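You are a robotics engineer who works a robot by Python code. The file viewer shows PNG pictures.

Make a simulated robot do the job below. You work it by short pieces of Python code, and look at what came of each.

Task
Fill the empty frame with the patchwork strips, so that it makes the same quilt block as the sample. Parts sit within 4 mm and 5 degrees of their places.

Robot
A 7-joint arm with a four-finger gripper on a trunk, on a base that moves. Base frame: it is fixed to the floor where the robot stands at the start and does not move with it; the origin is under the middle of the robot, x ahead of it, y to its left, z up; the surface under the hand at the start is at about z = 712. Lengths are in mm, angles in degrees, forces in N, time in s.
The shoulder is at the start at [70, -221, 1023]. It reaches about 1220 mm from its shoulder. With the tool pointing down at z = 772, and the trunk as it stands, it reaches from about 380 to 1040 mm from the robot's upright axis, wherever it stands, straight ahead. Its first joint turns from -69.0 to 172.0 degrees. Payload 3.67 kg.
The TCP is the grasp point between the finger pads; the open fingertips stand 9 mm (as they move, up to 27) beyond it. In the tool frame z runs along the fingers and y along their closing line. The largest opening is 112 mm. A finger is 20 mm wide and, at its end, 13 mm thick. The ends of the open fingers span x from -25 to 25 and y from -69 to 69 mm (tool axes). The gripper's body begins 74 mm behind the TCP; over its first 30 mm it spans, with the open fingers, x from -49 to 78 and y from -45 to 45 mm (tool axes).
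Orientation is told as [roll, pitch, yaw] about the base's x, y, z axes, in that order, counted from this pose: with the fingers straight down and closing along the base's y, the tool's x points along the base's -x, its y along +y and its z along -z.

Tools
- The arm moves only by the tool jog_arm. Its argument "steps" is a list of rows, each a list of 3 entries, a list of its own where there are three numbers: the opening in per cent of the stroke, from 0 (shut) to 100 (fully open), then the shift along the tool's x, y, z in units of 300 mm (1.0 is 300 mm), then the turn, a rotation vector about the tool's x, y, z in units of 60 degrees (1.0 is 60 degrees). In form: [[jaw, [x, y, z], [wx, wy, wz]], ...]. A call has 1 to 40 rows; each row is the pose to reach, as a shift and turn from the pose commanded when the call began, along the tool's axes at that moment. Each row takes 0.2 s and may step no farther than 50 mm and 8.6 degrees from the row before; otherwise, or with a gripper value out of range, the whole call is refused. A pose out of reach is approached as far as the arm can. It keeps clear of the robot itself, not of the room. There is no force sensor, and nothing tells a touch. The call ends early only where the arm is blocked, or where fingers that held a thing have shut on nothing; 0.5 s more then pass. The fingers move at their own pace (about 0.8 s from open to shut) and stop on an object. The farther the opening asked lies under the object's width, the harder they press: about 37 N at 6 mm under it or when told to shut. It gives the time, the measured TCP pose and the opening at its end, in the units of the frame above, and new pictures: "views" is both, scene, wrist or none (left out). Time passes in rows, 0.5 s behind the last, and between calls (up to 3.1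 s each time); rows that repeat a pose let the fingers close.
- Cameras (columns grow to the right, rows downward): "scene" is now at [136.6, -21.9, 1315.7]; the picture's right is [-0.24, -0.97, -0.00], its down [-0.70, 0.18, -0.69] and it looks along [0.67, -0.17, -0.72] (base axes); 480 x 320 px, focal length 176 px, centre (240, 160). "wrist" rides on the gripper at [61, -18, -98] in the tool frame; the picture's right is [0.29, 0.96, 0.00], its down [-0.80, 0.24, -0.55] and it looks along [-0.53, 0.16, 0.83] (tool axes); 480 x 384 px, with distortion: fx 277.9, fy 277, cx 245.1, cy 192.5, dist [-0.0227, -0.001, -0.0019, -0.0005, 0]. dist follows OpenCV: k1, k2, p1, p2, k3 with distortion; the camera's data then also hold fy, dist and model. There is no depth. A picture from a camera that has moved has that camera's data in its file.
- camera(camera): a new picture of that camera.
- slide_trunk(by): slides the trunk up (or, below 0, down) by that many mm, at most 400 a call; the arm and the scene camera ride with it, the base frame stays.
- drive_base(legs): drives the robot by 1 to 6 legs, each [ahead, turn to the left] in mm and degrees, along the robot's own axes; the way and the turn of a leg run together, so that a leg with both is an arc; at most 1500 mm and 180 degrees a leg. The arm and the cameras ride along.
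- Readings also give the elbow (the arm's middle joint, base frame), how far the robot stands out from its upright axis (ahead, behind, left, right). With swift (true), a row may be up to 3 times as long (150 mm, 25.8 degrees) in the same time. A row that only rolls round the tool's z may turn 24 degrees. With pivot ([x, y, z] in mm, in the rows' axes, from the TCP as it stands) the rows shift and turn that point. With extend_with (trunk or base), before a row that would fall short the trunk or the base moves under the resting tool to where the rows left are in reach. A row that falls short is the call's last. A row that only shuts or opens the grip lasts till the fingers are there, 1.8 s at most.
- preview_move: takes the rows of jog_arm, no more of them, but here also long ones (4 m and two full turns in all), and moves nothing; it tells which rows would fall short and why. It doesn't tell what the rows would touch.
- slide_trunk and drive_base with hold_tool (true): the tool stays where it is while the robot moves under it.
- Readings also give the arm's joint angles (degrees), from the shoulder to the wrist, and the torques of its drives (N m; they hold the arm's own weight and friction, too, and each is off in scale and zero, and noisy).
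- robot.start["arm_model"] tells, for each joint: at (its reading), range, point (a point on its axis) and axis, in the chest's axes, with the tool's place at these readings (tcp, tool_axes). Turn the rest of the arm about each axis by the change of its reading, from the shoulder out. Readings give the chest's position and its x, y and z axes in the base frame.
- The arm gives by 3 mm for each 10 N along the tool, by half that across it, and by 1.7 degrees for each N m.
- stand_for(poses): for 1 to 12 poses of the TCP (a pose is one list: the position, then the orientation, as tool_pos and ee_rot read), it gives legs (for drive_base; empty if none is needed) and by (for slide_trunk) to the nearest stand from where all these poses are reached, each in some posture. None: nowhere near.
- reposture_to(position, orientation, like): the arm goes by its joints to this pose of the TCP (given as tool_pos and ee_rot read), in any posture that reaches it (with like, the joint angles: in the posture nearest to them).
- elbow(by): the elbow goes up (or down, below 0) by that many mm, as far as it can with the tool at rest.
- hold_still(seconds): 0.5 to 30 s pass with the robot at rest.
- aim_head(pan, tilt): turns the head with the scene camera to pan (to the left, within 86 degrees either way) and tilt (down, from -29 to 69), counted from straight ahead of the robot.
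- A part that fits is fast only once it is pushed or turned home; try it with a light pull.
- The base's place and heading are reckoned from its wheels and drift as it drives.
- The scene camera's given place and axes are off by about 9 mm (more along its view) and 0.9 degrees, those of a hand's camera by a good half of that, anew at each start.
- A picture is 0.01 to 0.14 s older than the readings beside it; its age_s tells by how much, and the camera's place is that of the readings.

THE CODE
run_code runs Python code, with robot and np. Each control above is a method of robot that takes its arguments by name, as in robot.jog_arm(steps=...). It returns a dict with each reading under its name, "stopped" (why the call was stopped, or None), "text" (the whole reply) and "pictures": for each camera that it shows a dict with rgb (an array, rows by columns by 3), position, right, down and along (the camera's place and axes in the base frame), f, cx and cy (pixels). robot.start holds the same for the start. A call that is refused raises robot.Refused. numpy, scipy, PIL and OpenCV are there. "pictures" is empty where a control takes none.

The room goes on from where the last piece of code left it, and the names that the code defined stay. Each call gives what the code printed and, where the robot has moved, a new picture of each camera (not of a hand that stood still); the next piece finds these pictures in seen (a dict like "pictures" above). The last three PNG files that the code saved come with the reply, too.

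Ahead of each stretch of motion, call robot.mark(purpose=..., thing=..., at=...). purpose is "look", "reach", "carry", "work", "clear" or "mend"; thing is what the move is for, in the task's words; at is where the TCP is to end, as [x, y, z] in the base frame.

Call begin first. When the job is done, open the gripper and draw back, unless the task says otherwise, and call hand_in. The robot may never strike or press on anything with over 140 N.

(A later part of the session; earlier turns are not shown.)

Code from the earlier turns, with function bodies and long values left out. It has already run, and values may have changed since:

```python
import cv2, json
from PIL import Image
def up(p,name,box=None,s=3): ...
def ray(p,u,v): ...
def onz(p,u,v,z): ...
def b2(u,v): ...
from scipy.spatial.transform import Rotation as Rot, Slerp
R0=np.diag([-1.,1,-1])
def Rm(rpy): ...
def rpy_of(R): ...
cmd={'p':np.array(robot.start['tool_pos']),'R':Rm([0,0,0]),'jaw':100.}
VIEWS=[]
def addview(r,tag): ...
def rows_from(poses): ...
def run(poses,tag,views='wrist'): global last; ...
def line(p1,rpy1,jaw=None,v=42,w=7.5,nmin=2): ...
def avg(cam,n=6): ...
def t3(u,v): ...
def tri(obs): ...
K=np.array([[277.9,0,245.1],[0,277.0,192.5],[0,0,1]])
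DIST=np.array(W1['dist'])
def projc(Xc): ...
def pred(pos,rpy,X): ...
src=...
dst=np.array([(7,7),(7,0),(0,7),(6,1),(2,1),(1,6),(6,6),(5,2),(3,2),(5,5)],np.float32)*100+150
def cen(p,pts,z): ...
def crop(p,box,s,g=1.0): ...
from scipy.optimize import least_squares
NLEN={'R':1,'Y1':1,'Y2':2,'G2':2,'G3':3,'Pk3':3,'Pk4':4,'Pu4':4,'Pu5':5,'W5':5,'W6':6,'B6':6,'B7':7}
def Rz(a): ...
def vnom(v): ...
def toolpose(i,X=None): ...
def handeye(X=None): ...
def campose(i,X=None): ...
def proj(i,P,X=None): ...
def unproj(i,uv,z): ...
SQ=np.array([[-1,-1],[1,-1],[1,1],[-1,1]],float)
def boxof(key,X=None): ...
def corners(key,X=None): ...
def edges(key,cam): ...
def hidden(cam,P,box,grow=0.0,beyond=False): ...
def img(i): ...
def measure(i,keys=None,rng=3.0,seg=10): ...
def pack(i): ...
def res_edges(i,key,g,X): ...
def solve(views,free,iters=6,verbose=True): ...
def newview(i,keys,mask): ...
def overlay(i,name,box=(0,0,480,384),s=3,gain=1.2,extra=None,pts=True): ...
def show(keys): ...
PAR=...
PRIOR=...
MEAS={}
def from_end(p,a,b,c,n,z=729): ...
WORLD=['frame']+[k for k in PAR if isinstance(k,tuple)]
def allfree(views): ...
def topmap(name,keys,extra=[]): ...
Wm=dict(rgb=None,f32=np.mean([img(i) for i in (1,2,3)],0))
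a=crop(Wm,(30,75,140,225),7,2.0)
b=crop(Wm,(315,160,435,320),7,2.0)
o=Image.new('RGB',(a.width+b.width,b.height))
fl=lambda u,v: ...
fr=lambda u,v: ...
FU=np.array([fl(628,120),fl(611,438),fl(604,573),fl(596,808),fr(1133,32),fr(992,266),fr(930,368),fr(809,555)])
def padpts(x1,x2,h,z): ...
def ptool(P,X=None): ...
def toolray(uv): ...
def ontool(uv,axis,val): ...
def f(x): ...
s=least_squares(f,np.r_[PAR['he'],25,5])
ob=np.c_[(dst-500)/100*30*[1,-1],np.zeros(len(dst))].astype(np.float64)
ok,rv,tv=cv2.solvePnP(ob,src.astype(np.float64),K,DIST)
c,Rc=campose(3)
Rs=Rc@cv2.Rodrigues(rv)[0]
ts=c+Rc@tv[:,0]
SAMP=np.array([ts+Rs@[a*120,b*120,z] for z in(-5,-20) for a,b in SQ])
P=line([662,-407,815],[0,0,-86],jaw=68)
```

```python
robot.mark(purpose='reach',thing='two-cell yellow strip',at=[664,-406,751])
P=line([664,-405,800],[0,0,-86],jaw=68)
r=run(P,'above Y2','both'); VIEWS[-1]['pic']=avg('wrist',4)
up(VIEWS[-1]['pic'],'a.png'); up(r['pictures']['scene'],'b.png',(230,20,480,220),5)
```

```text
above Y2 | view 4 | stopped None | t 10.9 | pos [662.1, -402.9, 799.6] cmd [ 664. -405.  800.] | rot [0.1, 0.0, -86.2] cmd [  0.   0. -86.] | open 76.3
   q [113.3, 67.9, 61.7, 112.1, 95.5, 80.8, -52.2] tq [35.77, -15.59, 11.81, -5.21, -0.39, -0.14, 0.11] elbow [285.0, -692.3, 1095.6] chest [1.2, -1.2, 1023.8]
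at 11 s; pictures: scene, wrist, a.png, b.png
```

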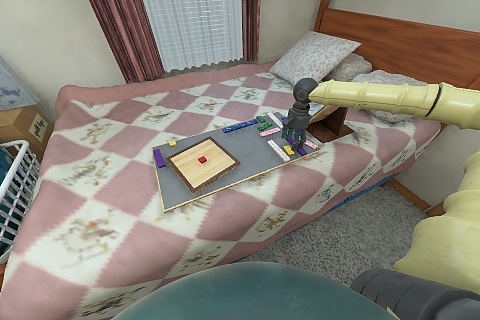

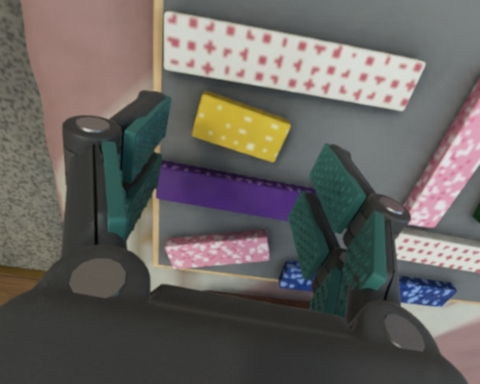

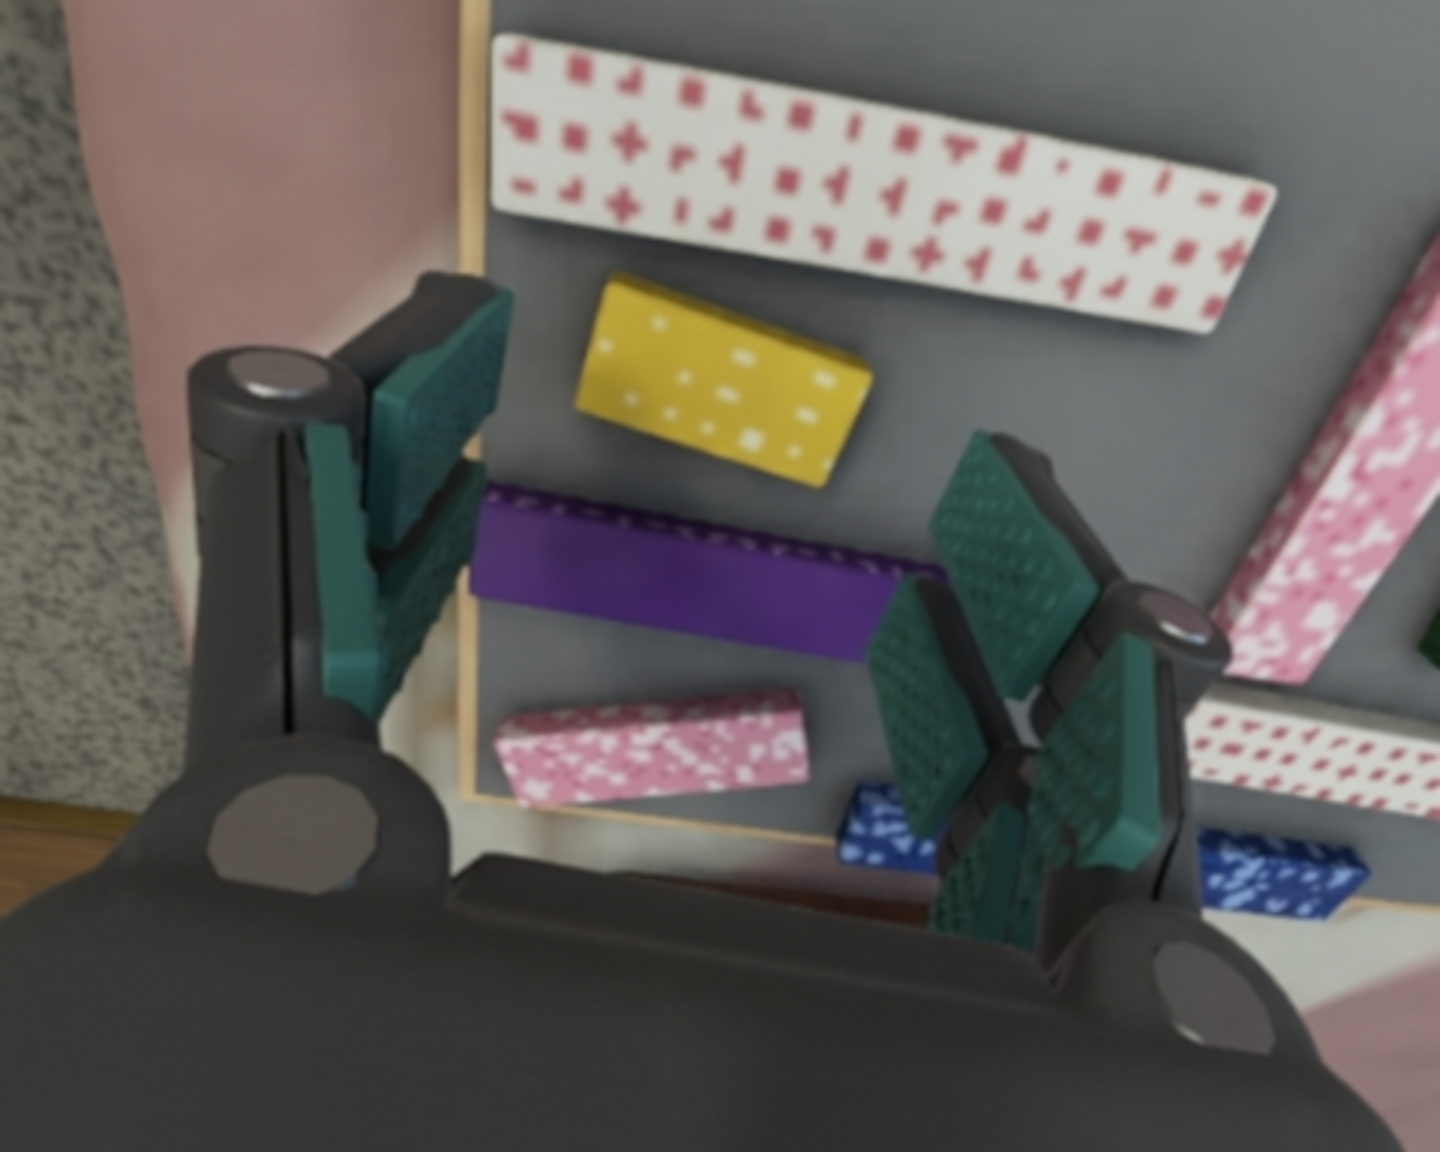

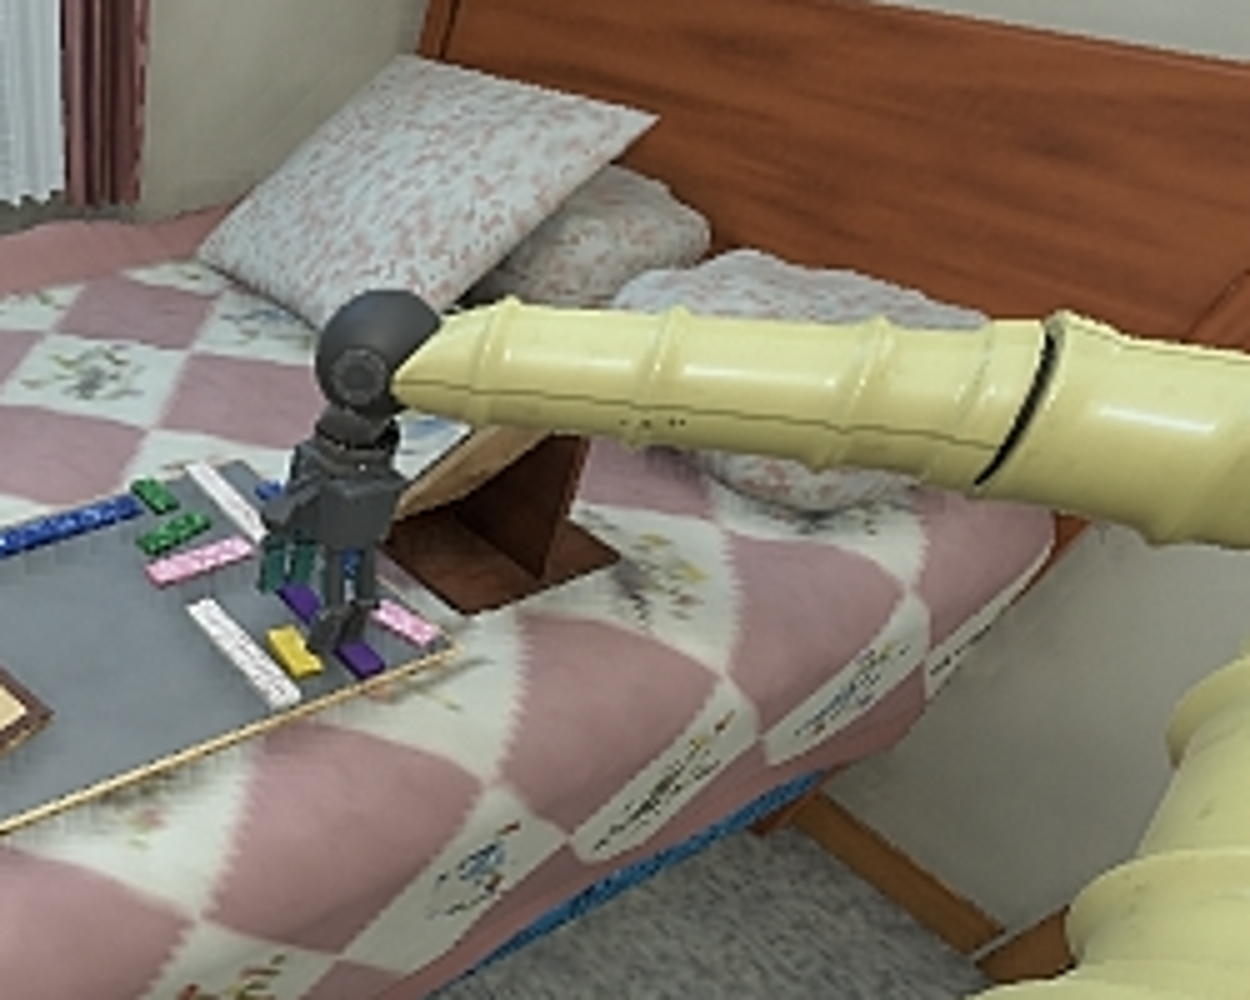

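```python
F4=np.array([t3(*q) for q in [(514,289),(497,405),(487,463),(470,560),(977,431),(928,527),(902,575),(865,655)]])
print(ontool(F4[:4],1,-76.3/2).round(1),ontool(F4[4:],1,76.3/2).round(1))
print(np.array([ontool([F4[i]],0,[24.8,4.9,-4.9,-24.8][i%4])[0] for i in range(8)]).round(1))
print('knuckles',ontool([t3(280,372),t3(1175,615),t3(293,833),t3(1213,995),t3(5,372),t3(1365,725)],0,26).round(1))
```

```text
[[ 25.  -38.2  21.9]
 [  5.4 -38.2  22.8]
 [ -5.  -38.2  21.8]
 [-23.9 -38.2  19.6]] [[ 24.5  38.1  21.6]
 [  5.1  38.1  21.9]
 [ -6.1  38.1  22.7]
 [-24.9  38.1  21.3]]
[[ 24.8 -38.3  22.6]
 [  4.9 -38.3  23.8]
 [ -4.9 -38.1  21.6]
 [-24.8 -38.4  20.9]
 [ 24.8  37.7  20.6]
 [  4.9  38.3  22.4]
 [ -4.9  37.2  20.5]
 [-24.8  38.1  21.2]]
knuckles [[ 26.  -50.9 -26.1]
 [ 26.   50.6 -26.5]
 [ 26.  -28.2 -76.9]
 [ 26.   28.3 -76.7]
 [ 26.  -67.6 -39.1]
 [ 26.   68.2 -40. ]]
at 11 s; pictures: none, as the robot has not moved
```

```python
def tipz(o): return -28.3+np.sqrt(55**2-(o/2-15.9)**2)
def gmask(o):
    m=np.zeros((384,480),np.uint8); h=o/2; tz=tipz(o)
    cv2.fillPoly(m,[(np.array([(0,910),(120,865),(190,770),(290,732),(380,745),(445,805),(452,875),(485,850),(640,872),(1030,945),(1060,935),(1130,897),(1200,920),(1300,1000),(1400,1152),(0,1152)])/3).astype(np.int32)],1)
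    for s in(-1,1):
        for xs in((4.5,25.5),(-25.5,-4.5)):
            for yz in ([(h,tz),(h+13,tz),(h+14,tz-44),(h,tz-47)],[(h+12.3+8*np.cos(a),tz-48.5+8*np.sin(a)) for a in np.arange(8)*np.pi/4]+[(36,-77),(17,-70),(h+1,tz-52)]):
                P=np.array([(x,s*y,z) for x in xs for y,z in yz])
                cv2.fillConvexPoly(m,cv2.convexHull(ptool(P).round().astype(np.int32)),1)
    return cv2.dilate(m,np.ones((9,9),np.uint8))>0
newview(4,WORLD,gmask(76.3))
PRIOR['dim']=(np.array([30,1.5,10.]),np.array([1,1,2]))
overlay(4,'a.png',s=2)
for rng in (6,3,2):
    MEAS[4]=measure(4,rng=rng); solve(range(5),allfree(range(5))+['pad'])
show(allfree(range(5))+['pad'])
overlay(4,'b.png',(140,0,480,310),4)
```

```text
n 531 median px 0.1
n 552 median px 0.1
n 555 median px 0.1
he [ 5.63  1.85 -7.46 -0.13 -0.28 -0.21] +- [0.25 0.29 0.21 0.09 0.1  0.09]
dim [29.68  0.53  9.07] +- [0.1  0.1  0.15]
z [725.46 732.14] +- [0.8  1.44]
fdim [106.23 120.95   2.7 ] +- [0.42 0.52 0.85]
('v', 0) [-0.05  0.27  0.01  0.09  0.01  0.08] +- [0.56 0.57 0.57 0.13 0.11 0.12]
('v', 1) [ 0.15 -0.09 -0.31  0.03  0.03  0.03] +- [0.53 0.56 0.52 0.11 0.11 0.13]
('v', 2) [-0.02 -0.02 -0.08  0.03 -0.06  0.03] +- [0.51 0.5  0.54 0.1  0.11 0.1 ]
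('v', 3) [-0.23  0.21  0.01  0.05  0.03 -0.07] +- [0.55 0.55 0.56 0.11 0.11 0.1 ]
('v', 4) [ 0.11 -0.52  0.37 -0.09  0.12 -0.02] +- [0.49 0.45 0.52 0.11 0.1  0.1 ]
frame [702.81  -1.5   25.32] +- [0.83 0.74 0.16]
('R', 'fr') [703.01  -1.38  25.3 ] +- [0.94 0.78 2.28]
('Pk4', 'mat') [ 815.69 -370.33  -78.88] +- [0.56 0.61 0.21]
('G3', 'mat') [ 871.46 -362.34  -67.37] +- [0.73 0.86 0.75]
('G2', 'mat') [ 944.69 -368.88   11.86] +- [1.06 1.03 2.85]
('W6', 'mat') [ 898.83 -443.79    7.66] +- [0.68 0.63 0.26]
('B6', 'mat') [ 838.8  -511.82    9.64] +- [0.68 0.6  0.19]
('B7', 'mat') [ 911.48 -239.06  101.31] +- [0.77 1.1  0.22]
('W5', 'mat') [ 678.75 -355.52 -168.57] +- [0.48 0.45 0.14]
('Pu5', 'mat') [ 690.43 -452.01 -171.49] +- [0.93 0.54 0.2 ]
('Y2', 'mat') [ 663.29 -403.32    1.15] +- [0.48 0.48 0.33]
('Pk3', 'mat') [ 683.96 -516.55   28.13] +- [0.64 0.65 0.34]
('Y1', 'mat') [860.88 127.03  15.59] +- [1.29 1.2  5.  ]
('Pu4', 'mat') [774.26 192.19  14.85] +- [1.57 1.05 0.98]
pad [24.8   4.89] +- [0.13 0.13]
at 11 s; pictures: a.png, b.png
```

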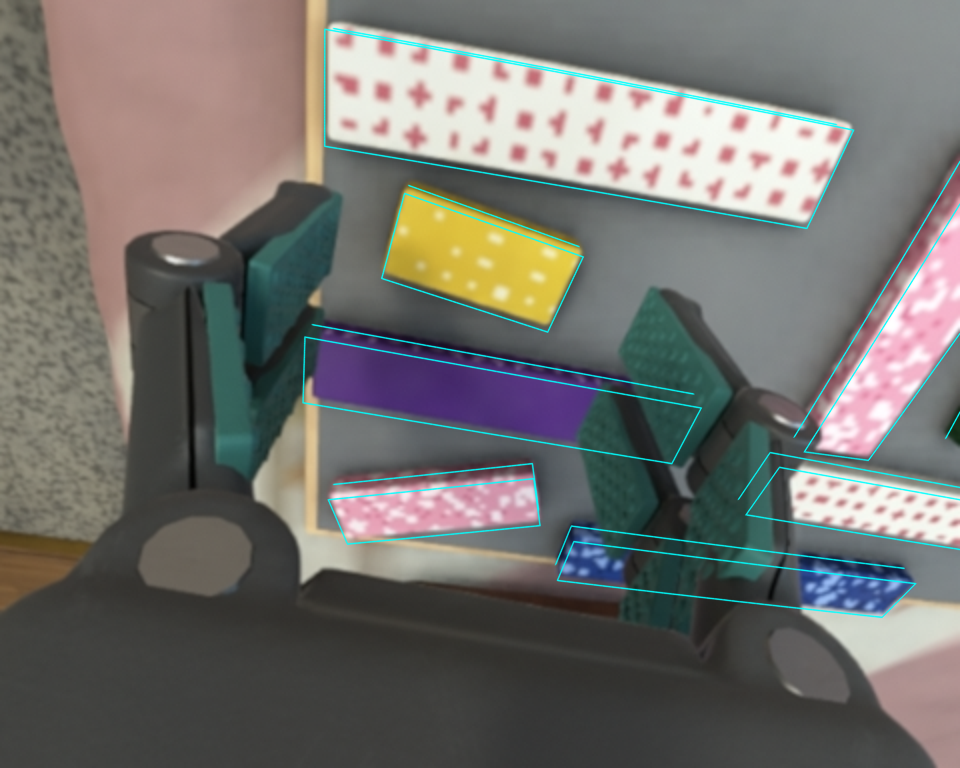

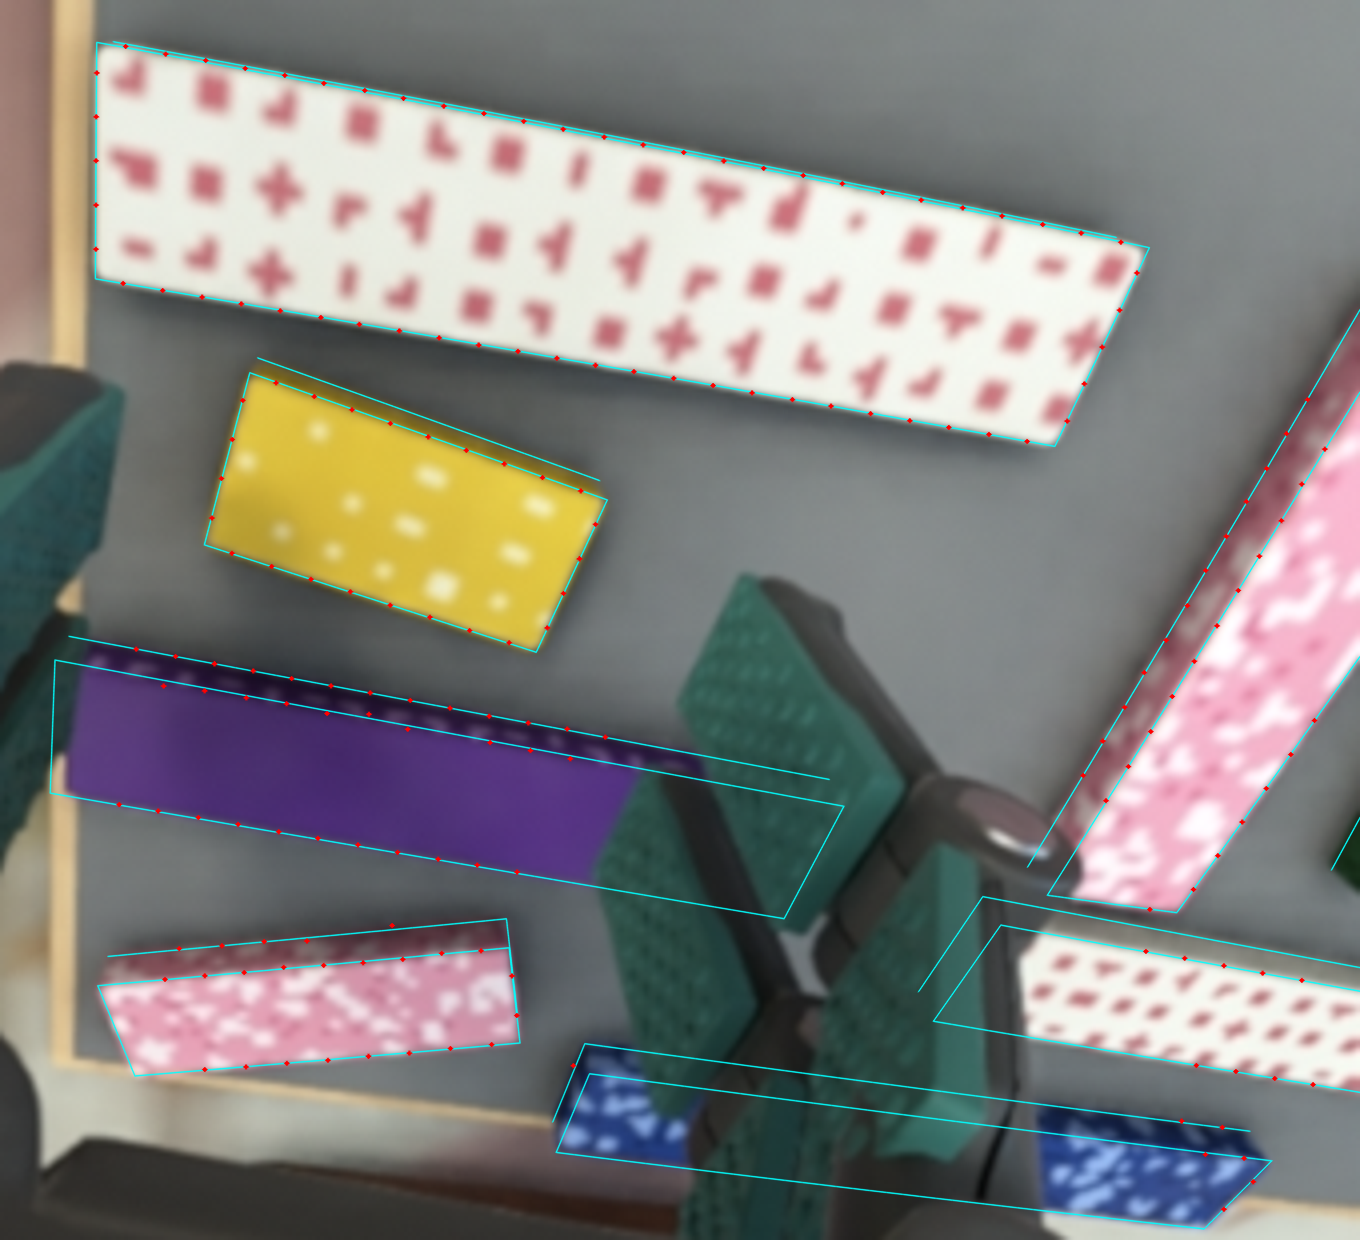

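```python
def polydist(A,B):
    def pd(P,Q):
        d=[]
        for i in range(4):
            for t in np.linspace(0,1,40): 
                x=P[i]+(P[(i+1)%4]-P[i])*t; d.append(-cv2.pointPolygonTest(Q.astype(np.float32),(float(x[0]),float(x[1])),True))
        return min(d)
    return min(pd(A,B),pd(B,A))
def clearance(xy,yaw,o,keys):
    R=Rm([0,0,yaw]); out={}
    for s in(-1,1):
        F=((np.c_[SQ*[25,6.5],np.zeros(4)]+[0,s*(o/2+6.5),0])@R.T)[:,:2]+xy
        for k in keys:
            if k=='frame': continue
            d=polydist(F,corners(k)[:4,:2])
            if d<15: out[(k[0],s)]=round(d,1)
    return out
p,R=toolpose(4); print(p,rpy_of(R),p-cmd['p'])
c=PAR[('Y2','mat')]
for yaw in(-88.8,-86,-84):
    for off in(0,2,4):
        print(yaw,off,clearance(c[:2]+[0,-off],yaw,68,WORLD))
```

```text
[ 663.05745784 -405.24075307  800.55226248] [ -0.07552069  -0.1007232  -86.1564684 ] [-0.94254216 -0.24075307  0.55226248]
-88.8 0 {('W5', -1): -3.7, ('Y2', -1): 4.6, ('W5', 1): 10.6, ('Pu5', 1): 6.8, ('Y2', 1): 4.6}
-88.8 2 {('W5', -1): -1.8, ('Y2', -1): 4.6, ('W5', 1): 12.6, ('Pu5', 1): 4.8, ('Y2', 1): 4.5}
-88.8 4 {('W5', -1): 0.2, ('Pu5', -1): 13.2, ('Y2', -1): 4.7, ('W5', 1): 14.6, ('Pu5', 1): 2.9, ('Y2', 1): 4.5}
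-86 0 {('W5', -1): -1.7, ('Y2', -1): 3.9, ('W5', 1): 8.8, ('Pu5', 1): 9.0, ('Y2', 1): 3.9}
-86 2 {('W5', -1): 0.3, ('Pu5', -1): 13.4, ('Y2', -1): 4.0, ('W5', 1): 10.8, ('Pu5', 1): 7.0, ('Y2', 1): 3.8}
-86 4 {('W5', -1): 2.3, ('Pu5', -1): 11.4, ('Y2', -1): 4.2, ('W5', 1): 12.7, ('Pu5', 1): 5.0, ('Y2', 1): 3.6}
-84 0 {('W5', -1): -0.1, ('Pu5', -1): 14.1, ('Y2', -1): 3.5, ('W5', 1): 7.5, ('Pu5', 1): 10.6, ('Y2', 1): 3.5}
-84 2 {('W5', -1): 1.8, ('Pu5', -1): 12.1, ('Y2', -1): 3.7, ('W5', 1): 9.5, ('Pu5', 1): 8.6, ('Y2', 1): 3.3}
-84 4 {('W5', -1): 3.8, ('Pu5', -1): 10.2, ('Y2', -1): 3.9, ('W5', 1): 11.5, ('Pu5', 1): 6.6, ('Y2', 1): 3.0}
at 11 s; pictures: none, as the robot has not moved
```

```python
J=lambda mm: mm/112.1*100
def vert(p1,rpy1,jaw=None,prof=(0.3,0.65,0.88,1.0)):
    p0,Ra=cmd['p'],cmd['R']; p1=np.array(p1,float); rv=Rot.from_matrix(Ra.T@Rm(rpy1)).as_rotvec(); j=cmd['jaw'] if jaw is None else jaw; out=[]
    for t in prof:
        u=min(1,t/0.65); p=p0+(p1-p0)*np.array([u,u,t]); out.append((p,Ra@Rot.from_rotvec(rv*u).as_matrix(),j))
    return out
tgt=np.array([663.3,-407.8,752.7])-(p-cmd['p'])
P=vert(tgt,[0,0,-84.4],J(68)); P+=[P[-1][:2]+(J(54),)]
r=run(P,'grip Y2'); VIEWS[-1]['pic']=avg('wrist',3)
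newview(5,WORLD,gmask(r['opening'])); overlay(5,'a.png')
```

```text
grip Y2 | view 5 | stopped None | t 12.5 | pos [662.8, -407.8, 753.3] cmd [ 664.2 -407.6  752.1] | rot [-0.1, 0.0, -84.2] cmd [  0.    0.  -84.4] | open 60.7
   q [110.4, 67.6, 59.5, 111.7, 93.1, 76.5, -54.1] tq [36.84, -13.85, 10.8, -4.91, -0.63, -0.22, 0.1] elbow [289.8, -689.7, 1085.6] chest [1.2, -1.3, 1023.7]
at 13 s; pictures: scene, wrist, a.png
```

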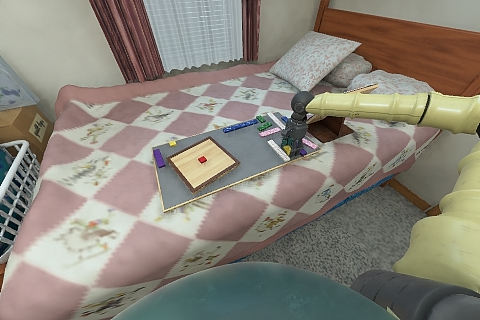

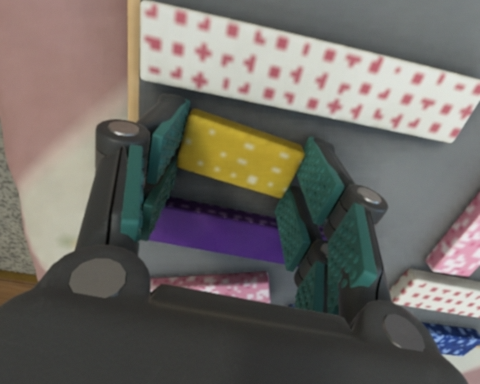

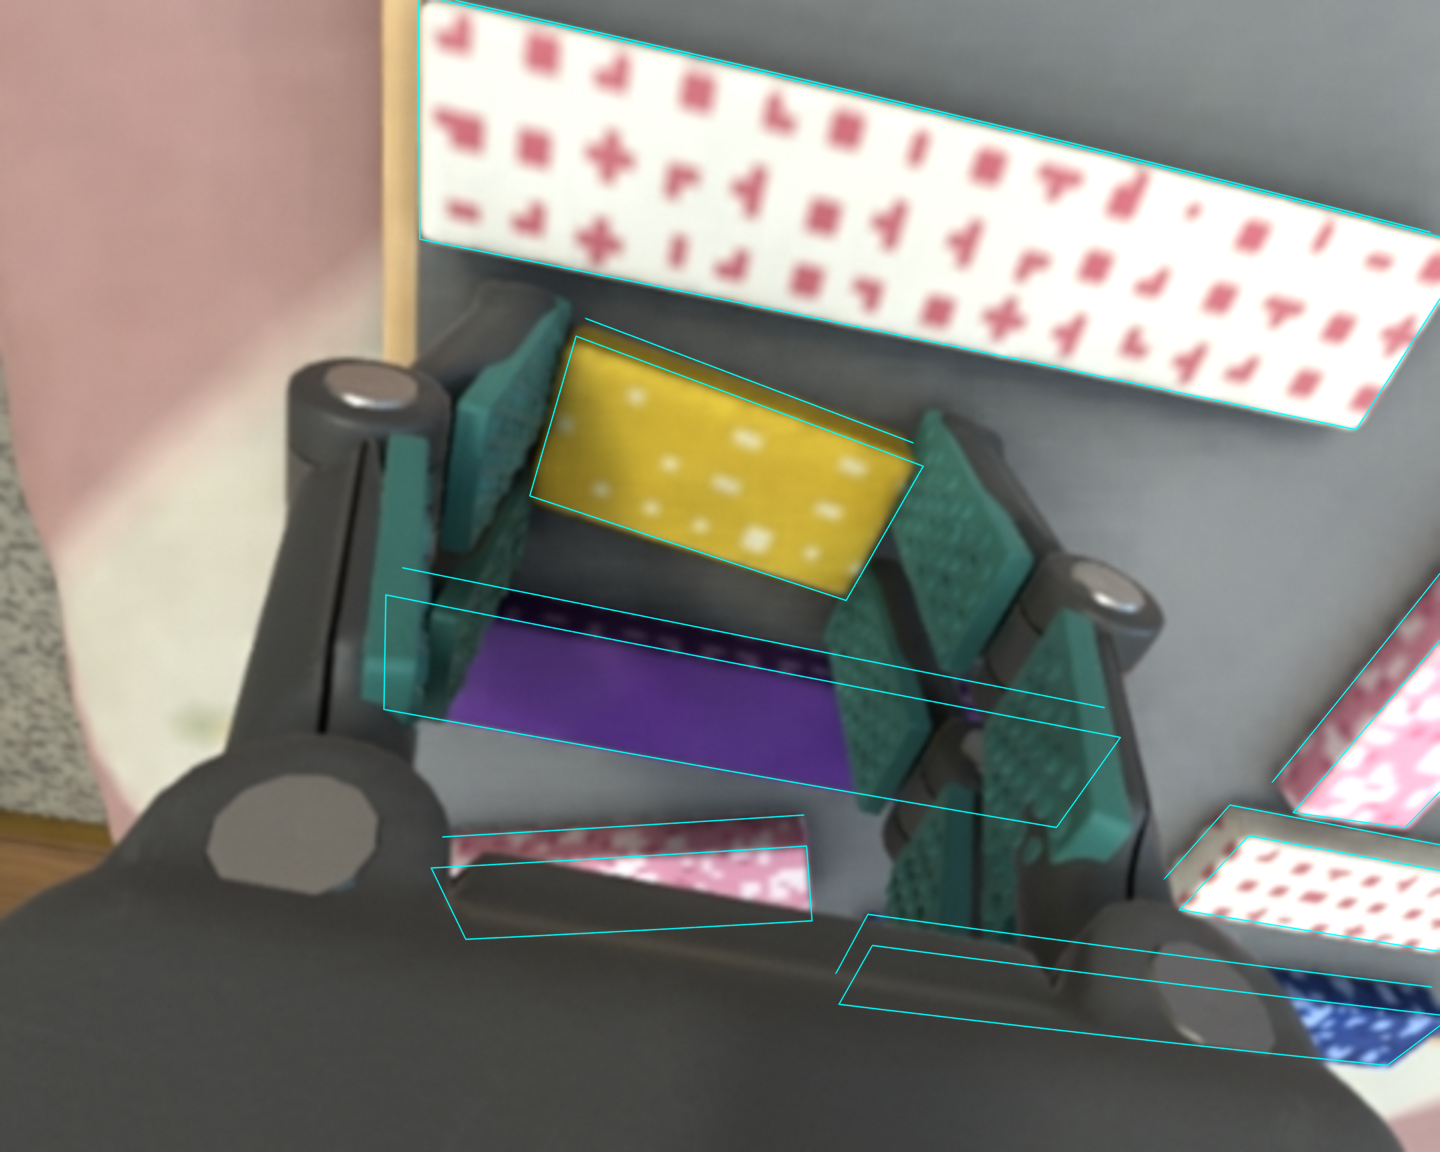

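```python
_boxof=boxof
def boxof(key,X=None):
    X=X or PAR
    if key[1]!='held': return _boxof(key,X)
    pitch,gap,T=X['dim']; p,R=toolpose(key[2],X); h=X[key]
    return p+R@h[:3],R@R0@Rot.from_euler('xyz',h[3:],degrees=True).as_matrix(),np.array([NLEN[key[0]]*pitch-gap,pitch-gap,T])/2
def inhand(i,key):
    p,R=toolpose(i); c,Rb,h=boxof(key); return np.r_[R.T@(c-p),Rot.from_matrix(R0@R.T@Rb).as_euler('xyz',degrees=True)]
def addheld(i,name,h,sd=(2,2,1,1,1,3)):
    k=(name,'held',i); PAR[k]=h.copy(); PRIOR[k]=(h.copy(),np.array(sd,float)); return k
def fitview(i,keys,rngs=(5,3,2),full=True):
    newview(i,keys,gmask(VIEWS[i]['open']))
    vs=[j for j in range(i+1) if 'keys' in VIEWS[j]]
    for rng in rngs:
        MEAS[i]=measure(i,rng=rng); solve(vs,allfree(vs)+['pad'],iters=3,verbose=(rng==rngs[-1]))
    p,R=toolpose(i); print('tool',p.round(2),rpy_of(R).round(2),'minus cmd',(p-VIEWS[i]['cp']).round(2))
print(robot.camera(camera='wrist').get('opening'))
WORLD.remove(('Y2','mat')); PAR.setdefault(('v',5),np.zeros(6))
hk=addheld(5,'Y2',inhand(5,('Y2','mat')))
fitview(5,WORLD+[hk]); show(['he','dim','z',hk])
GRID={'Y1':(1,0,0),'Y2':(.5,1,0),'G2':(-1,.5,90),'G3':(0,-1,0),'Pk3':(2,0,90),'Pk4':(.5,2,0),'Pu4':(-2,.5,90),'Pu5':(0,-2,0),'W5':(3,0,90),'W6':(.5,3,0),'B6':(-3,.5,90),'B7':(0,-3,0),'R':(0,0,0)}
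PITCH=30.2
def place_of(name,pitch=None):
    x,y,a=PAR['frame']; gx,gy,ga=GRID[name]; pitch=pitch or PITCH
    return np.r_[np.array([x,y])+(Rz(a+90)@[gx*pitch,gy*pitch,0])[:2],a+90+ga]
def wrap(a,m=360): return (a+m/2)%m-m/2
def tool_for(h,pl,zbot,near,sym=180):
    yaw=near+wrap(pl[2]-h[5]-near,sym); R=Rm([0,0,yaw])
    return np.r_[pl[:2],zbot+PAR['dim'][2]/2]-R@h[:3],yaw
tp,yaw=tool_for(PAR[hk],place_of('Y2'),PAR['z'][1],-150); print(tp,yaw,clearance(tp[:2],yaw,60.7,WORLD))
def arc(p1,rpy1,ztop,jaw=None,up0=14,dn1=8,v=46,w=8.2,jaw_after=18):
    p0,Ra=cmd['p'].copy(),cmd['R']; p1=np.array(p1,float); r0=rpy_of(Ra); r1=np.array(rpy1,float); r0[2]=cmd.get('yaw',r0[2])+wrap(r0[2]-cmd.get('yaw',r0[2]))
    cmd['yaw']=r0[2]
    a=p0+[0,0,up0]; b=p1+[0,0,dn1]; t=np.linspace(0,1,400)[:,None]
    c1=np.r_[a[:2],max(a[2],a[2]+(ztop-a[2])*4/3)]; c2=np.r_[b[:2],max(b[2],b[2]+(ztop-b[2])*4/3)]
    B=(1-t)**3*a+3*(1-t)**2*t*c1+3*(1-t)*t*t*c2+t**3*b; u=(3*t*t-2*t**3)[:,0]
    Pp=np.vstack([np.linspace(p0,a,30)[:-1],B,np.linspace(b,p1,30)[1:]]); U=np.r_[np.zeros(29),u,np.ones(29)]
    ang=np.linalg.norm(r1-r0)
    s=np.r_[0,np.cumsum(np.maximum(np.linalg.norm(np.diff(Pp,axis=0),axis=1)/v,np.diff(U)*ang/w)+1e-9)]
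    n=3
    while True:
        k=np.arange(n); wt=np.minimum(1,np.minimum(0.22+0.3*k,0.22+0.3*(n-1-k)))
        if wt.sum()>=s[-1]: break
        n+=1
    ss=np.cumsum(wt)/wt.sum()*s[-1]; out=[]; j=cmd['jaw']; zprev=p0[2]
    for x in ss:
        p=np.array([np.interp(x,s,Pp[:,i]) for i in range(3)])
        if jaw is not None and zprev>=p0[2]+jaw_after: j=jaw
        out.append((p,Rm(r0+(r1-r0)*np.interp(x,s,U)),j)); zprev=p[2]
    return out
_run=run
def run(poses,tag,views='wrist',n=3):
    y=cmd.get('yaw',rpy_of(cmd['R'])[2])
    for q in poses: y=y+wrap(rpy_of(q[1])[2]-y)
    r=_run(poses,tag,views); cmd['yaw']=y
    if views in('wrist','both') and n: VIEWS[-1]['first']=VIEWS[-1]['pic']; VIEWS[-1]['pic']=avg('wrist',n)
    return r
P=arc(tp+[0,0,26],[0,0,yaw],815)
print(len(P),[ (q[0].round().tolist(),round(rpy_of(q[1])[2])) for q in P]); print(robot.preview_move(steps=rows_from(P))['text'])
```

```text
None
n 725 median px 0.09
tool [ 663.18 -408.46  752.96] [ -0.12   0.05 -84.25] minus cmd [-1.06 -0.9   0.82]
he [ 5.71  1.96 -7.45 -0.09 -0.31 -0.19] +- [0.23 0.27 0.2  0.08 0.09 0.08]
dim [29.61  0.51  9.27] +- [0.08 0.07 0.1 ]
z [725.52 732.29] +- [0.6 1.4]
('Y2', 'held', 5) [ 4.86  0.51 23.12 -0.31  0.13 87.05] +- [0.3  2.   0.56 0.51 0.88 0.41]
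[664.63691235  -2.77819905 760.04725476] -151.73030567541423 {('R', 1): -0.8}
13 [([664.0, -408.0, 762.0], -84), ([664.0, -399.0, 782.0], -86), ([664.0, -366.0, 797.0], -91), ([664.0, -323.0, 806.0], -98), ([664.0, -279.0, 811.0], -106), ([664.0, -235.0, 814.0], -113), ([664.0, -191.0, 815.0], -120), ([664.0, -147.0, 815.0], -128), ([665.0, -103.0, 813.0], -135), ([665.0, -60.0, 810.0], -142), ([665.0, -24.0, 804.0], -148), ([665.0, -3.0, 796.0], -152), ([665.0, -3.0, 786.0], -152)]
every row is in reach
at 13 s; pictures: scene, wrist
```

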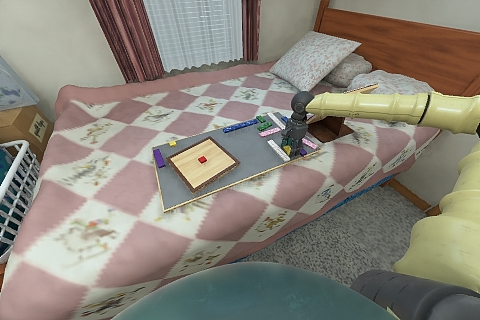

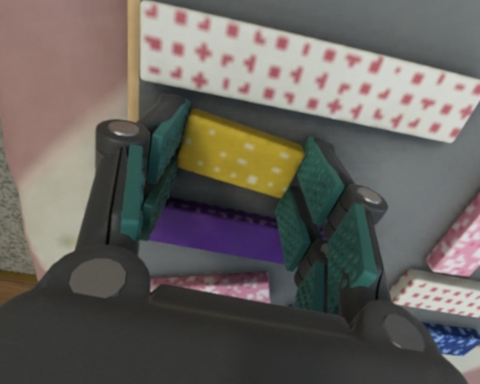

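```python
robot.mark(purpose='carry',thing='two-cell yellow strip',at=[float(x) for x in tp.round()])
r=run(P,'Y2 above place'); i=len(VIEWS)-1
h=PAR[hk].copy(); h[1]=0; hk=addheld(i,'Y2',h,(2,.3,1,1,1,3)); PAR.setdefault(('v',i),np.zeros(6))
fitview(i,WORLD+[hk],(6,4,2)); show(['he','dim','z','fdim','frame',('R','fr'),hk]); overlay(i,'a.png',gain=1.0)
```

```text
Y2 above place | view 6 | stopped None | t 16.3 | pos [664.4, -5.0, 787.2] cmd [664.6  -2.8 786. ] | rot [0.0, 0.2, -152.1] cmd [   0.     0.  -151.7] | open 60.7
   q [109.2, 28.2, 65.4, 110.4, 101.0, 70.2, 48.7] tq [48.85, -4.72, 10.45, -7.2, -0.37, -0.18, 0.1] elbow [522.1, -436.2, 1163.9] chest [1.2, -1.0, 1023.2]
n 851 median px 0.1
tool [665.5   -4.59 787.2 ] [   0.17    0.28 -151.81] minus cmd [ 0.87 -1.82  1.16]
he [ 5.63  1.85 -7.57 -0.12 -0.25 -0.22] +- [0.21 0.24 0.19 0.07 0.08 0.08]
dim [29.67  0.54  9.29] +- [0.07 0.07 0.09]
z [724.98 735.09] +- [0.52 0.7 ]
fdim [105.56 119.48   3.17] +- [0.26 0.34 0.35]
frame [701.01  -1.24  25.29] +- [0.47 0.47 0.13]
('R', 'fr') [700.88  -1.01  25.35] +- [0.47 0.48 0.59]
('Y2', 'held', 6) [ 4.88  0.   23.47  0.58 -0.14 87.33] +- [0.27 0.3  0.56 0.65 0.9  0.46]
at 16 s; pictures: scene, wrist, a.png
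```

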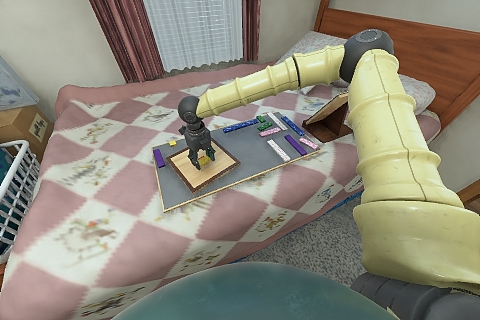

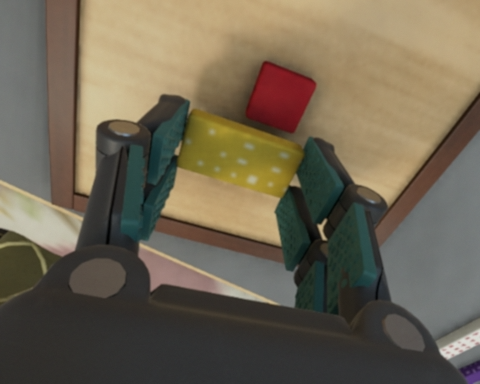

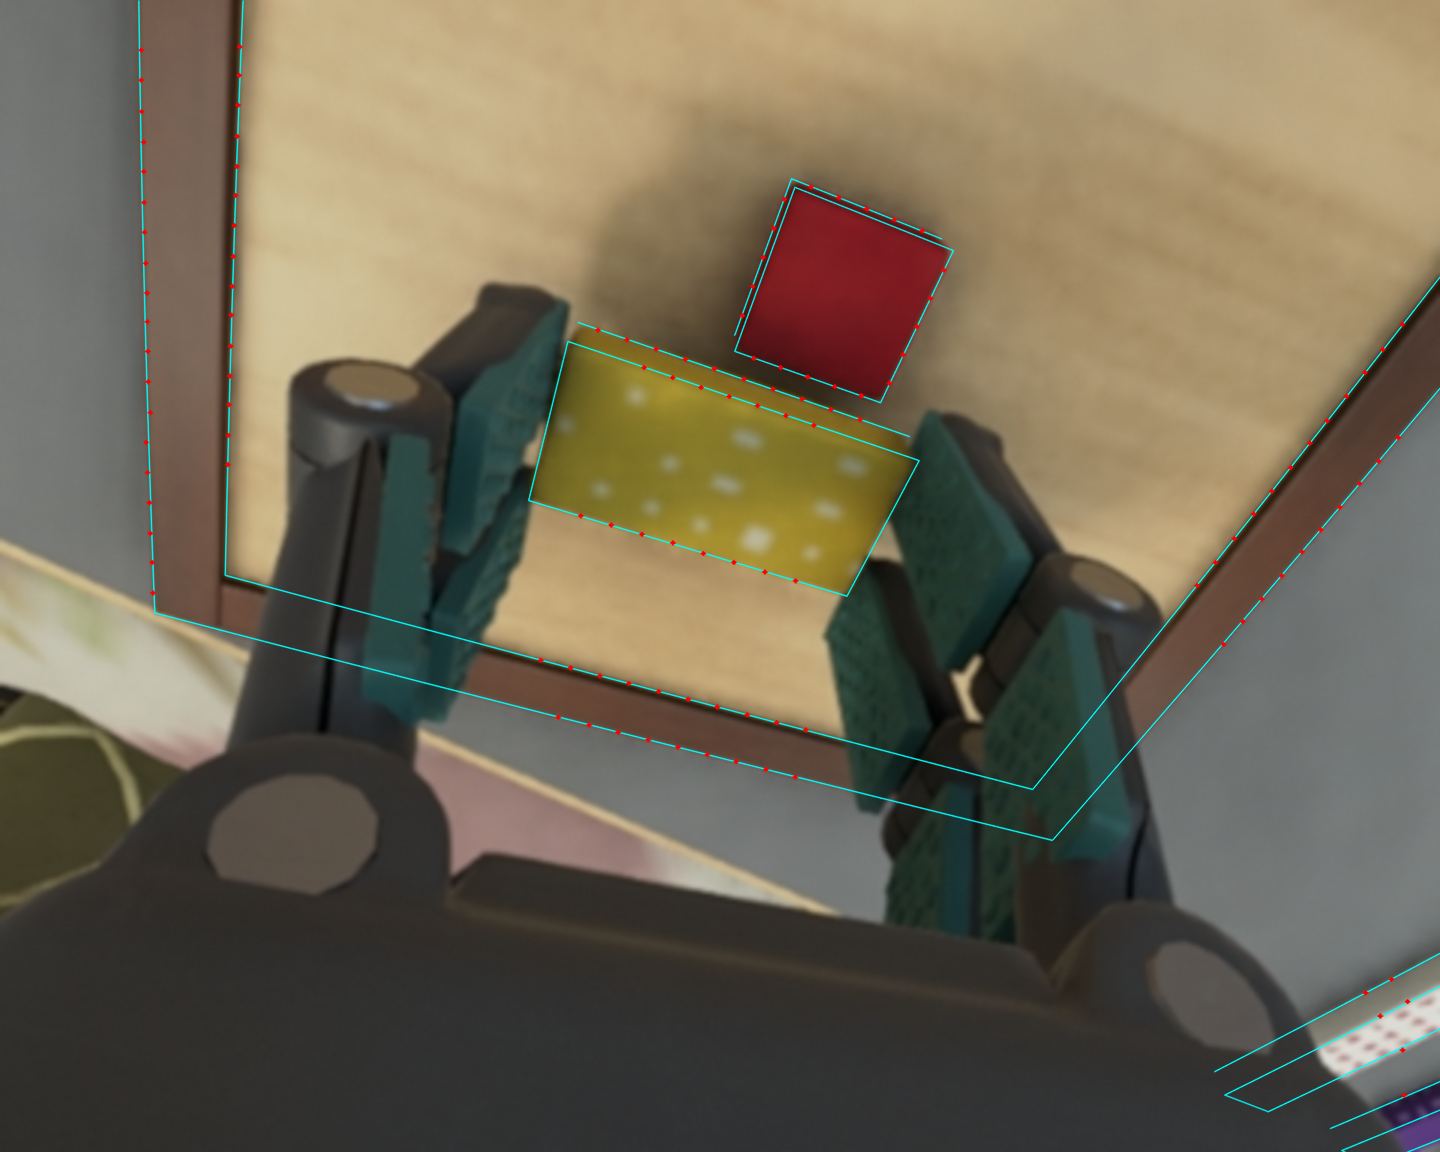

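```python
PITCH=29.8
def fvec(gx,gy): return Rz(PAR['frame'][2]+90)@[gx,gy,0]
def ingrid(key):
    c,R,h=boxof(key); x,y,a=PAR['frame']; q=Rz(a+90).T@(c-[x,y,0]); g=GRID[key[0]]
    return np.r_[q[:2]-np.array(g[:2])*PAR['dim'][0],c[2]-h[2]-PAR['z'][1],wrap(np.degrees(np.arctan2(R[1,0],R[0,0]))-a-90-g[2],90)].round(2)
def tocmd(i,tp,rpy):
    p,R=toolpose(i); v=VIEWS[i]; e=wrap(rpy_of(R)-rpy_of(v['cR']))
    return np.array(tp)-(p-v['cp']),np.array(rpy,float)-e
tp,yaw=tool_for(PAR[hk],place_of('Y2'),PAR['z'][1],-150); tp=tp+fvec(-0.5,0); tp[2]=PAR['z'][1]+27.9+0.2
print(tp,yaw,clearance(tp[:2],yaw,60.7,WORLD))
cp,cr=tocmd(i,tp,[0,0,yaw]); off=fvec(-1.5,2); j=cmd['jaw']; R_=Rm(cr)
P=[(cp+off+[0,0,14],R_,j),(cp+off+[0,0,5],R_,j),(cp+off*0.4+[0,0,1.5],R_,j),(cp,R_,j)]
r=run(P,'Y2 down'); i=len(VIEWS)-1
hk=addheld(i,'Y2',PAR[hk],(1,.3,.5,1,1,2)); PAR.setdefault(('v',i),np.zeros(6))
fitview(i,WORLD+[hk],(4,2)); show(['z','frame',('R','fr'),hk]); print(ingrid(hk)); overlay(i,'a.png',(120,20,400,260),5,gain=1.2,pts=False)
```

```text
[663.6061709   -3.22989478 763.19294449] -152.04190638280102 {('R', 1): 0.7}
Y2 down | view 7 | stopped None | t 17.3 | pos [662.1, -3.4, 763.9] cmd [662.7  -1.4 762. ] | rot [-0.1, -0.2, -152.1] cmd [  -0.2   -0.3 -152. ] | open 60.0
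   q [107.8, 27.6, 64.4, 110.2, 99.8, 68.9, 49.3] tq [46.87, -5.89, 8.9, -6.18, -0.57, -0.71, 0.11] elbow [527.0, -431.7, 1153.5] chest [0.1, 0.3, 1023.0]
n 963 median px 0.1
tool [662.85  -3.64 764.16] [  -0.01   -0.13 -152.03] minus cmd [ 0.11 -2.23  2.13]
z [724.78 734.74] +- [0.47 0.55]
frame [700.71  -1.12  25.28] +- [0.38 0.38 0.12]
('R', 'fr') [700.57  -0.94  25.36] +- [0.37 0.39 0.48]
('Y2', 'held', 7) [ 5.49  0.   23.68  0.74  0.04 88.29] +- [0.26 0.3  0.45 0.63 0.94 0.58]
[-0.7   0.2   1.09  0.98]
at 17 s; pictures: scene, wrist, a.png
```

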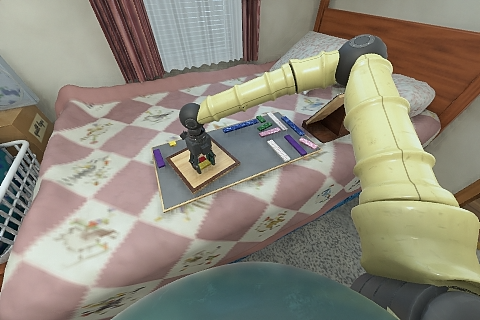

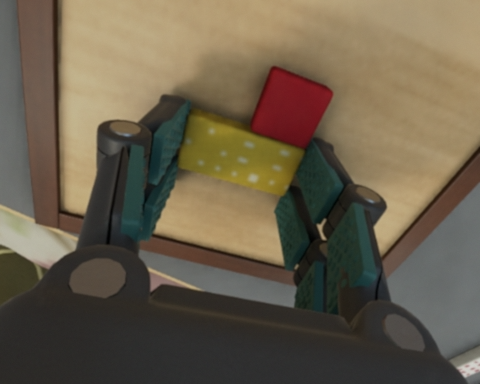

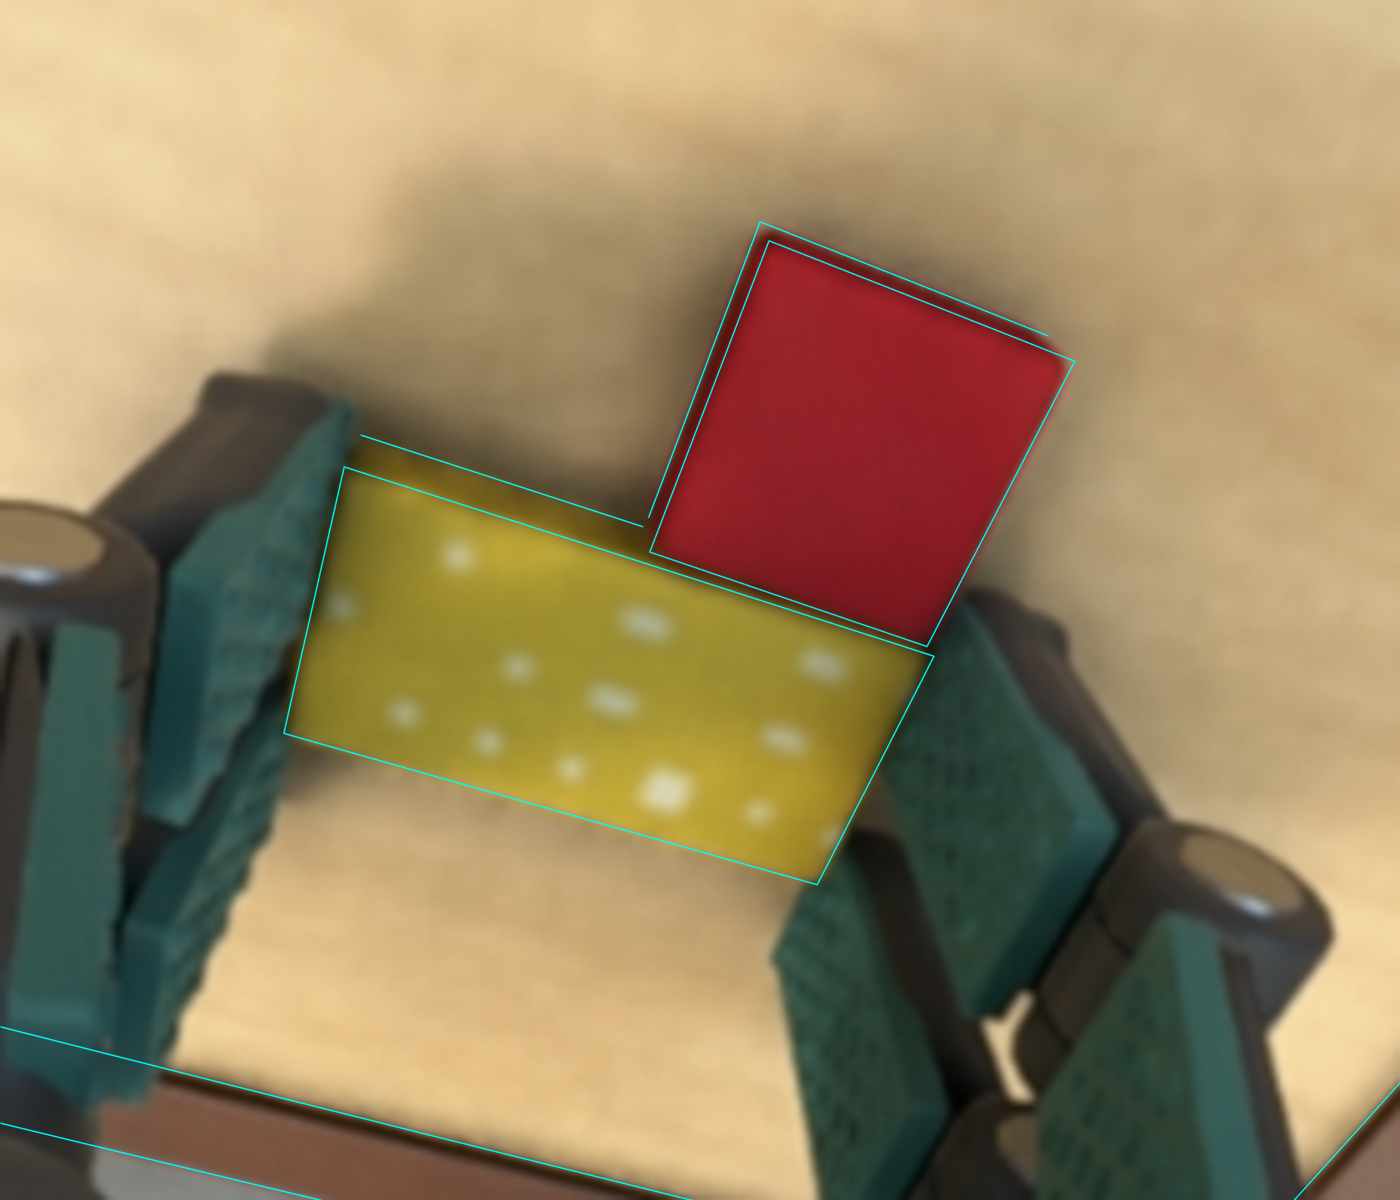

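```python
def settle(hk):
    c,R,h=boxof(hk); k=(hk[0],'fr'); PAR[k]=np.r_[c[:2],np.degrees(np.arctan2(R[1,0],R[0,0]))]; PRIOR[k]=(PAR[k].copy(),np.array([2,2,2.])); WORLD.append(k)
settle(hk)
NAME={'Y1':'small yellow square','Y2':'two-cell yellow strip','G2':'two-cell green strip','G3':'three-cell green strip','Pk3':'three-cell pink strip','Pk4':'four-cell pink strip','Pu4':'four-cell purple strip','Pu5':'five-cell purple strip','W5':'five-cell white strip','W6':'six-cell white strip','B6':'six-cell blue strip','B7':'seven-cell blue strip'}
def mark(pu,name,at): robot.mark(purpose=pu,thing=NAME[name],at=[float(x) for x in np.round(at)])
mark('clear','Y2',cmd['p']+[0,0,8])
r=run([(cmd['p'],cmd['R'],J(68)),(cmd['p']+[0,0,8],cmd['R'],J(68))],'release Y2'); i=len(VIEWS)-1
fitview(i,WORLD,(4,2)); print(ingrid(('Y2','fr')),ingrid(('R','fr'))); overlay(i,'a.png',(120,20,400,260),4,pts=False)
c=PAR[('Y1','mat')]; mark('reach','Y1',[c[0],c[1],757])
P=arc([c[0],c[1]+2,786],[0,0,-164],812,jaw=J(42),up0=8,jaw_after=10)
r=run(P,'above Y1'); i=len(VIEWS)-1
fitview(i,WORLD,(8,4,2)); show(['he','dim','z',('Y1','mat')]); overlay(i,'b.png',gain=1.0)
```

```text
release Y2 | view 8 | stopped None | t 18.4 | pos [662.3, -0.9, 771.2] cmd [662.7  -1.4 770. ] | rot [-0.1, -0.1, -152.1] cmd [  -0.2   -0.3 -152. ] | open 68.1
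   q [108.3, 27.7, 64.6, 110.3, 100.2, 69.2, 49.3] tq [48.86, -3.39, 10.79, -6.1, -0.41, -0.04, -0.08] elbow [527.1, -433.4, 1155.9] chest [0.5, 0.4, 1022.8]
n 1079 median px 0.1
tool [662.64  -2.65 770.63] [  -0.02   -0.06 -151.97] minus cmd [-0.1  -1.24  0.59]
[-0.78  0.69  0.    0.95] [0.18 0.11 0.   0.15]
above Y1 | view 9 | stopped None | t 20.7 | pos [860.8, 129.4, 787.8] cmd [860.5 130.  786. ] | rot [0.0, 0.0, -164.1] cmd [   0.    0. -164.] | open 42.2
   q [101.7, 6.7, 68.3, 69.2, 108.7, 75.7, 42.0] tq [59.58, 0.82, 8.62, -8.97, -0.53, -0.18, 0.21] elbow [580.2, -251.2, 1116.9] chest [0.9, -0.0, 1023.1]
n 1123 median px 0.1
tool [860.98 128.75 787.17] [  -0.05    0.01 -164.08] minus cmd [ 0.5  -1.28  1.17]
he [ 5.51  1.7  -7.65 -0.17 -0.19 -0.25] +- [0.19 0.21 0.19 0.06 0.07 0.07]
dim [29.68  0.56  9.31] +- [0.06 0.07 0.09]
z [724.66 734.98] +- [0.41 0.39]
('Y1', 'mat') [860.26 128.38  13.96] +- [0.45 0.45 0.74]
at 21 s; pictures: scene, wrist, a.png, b.png
```

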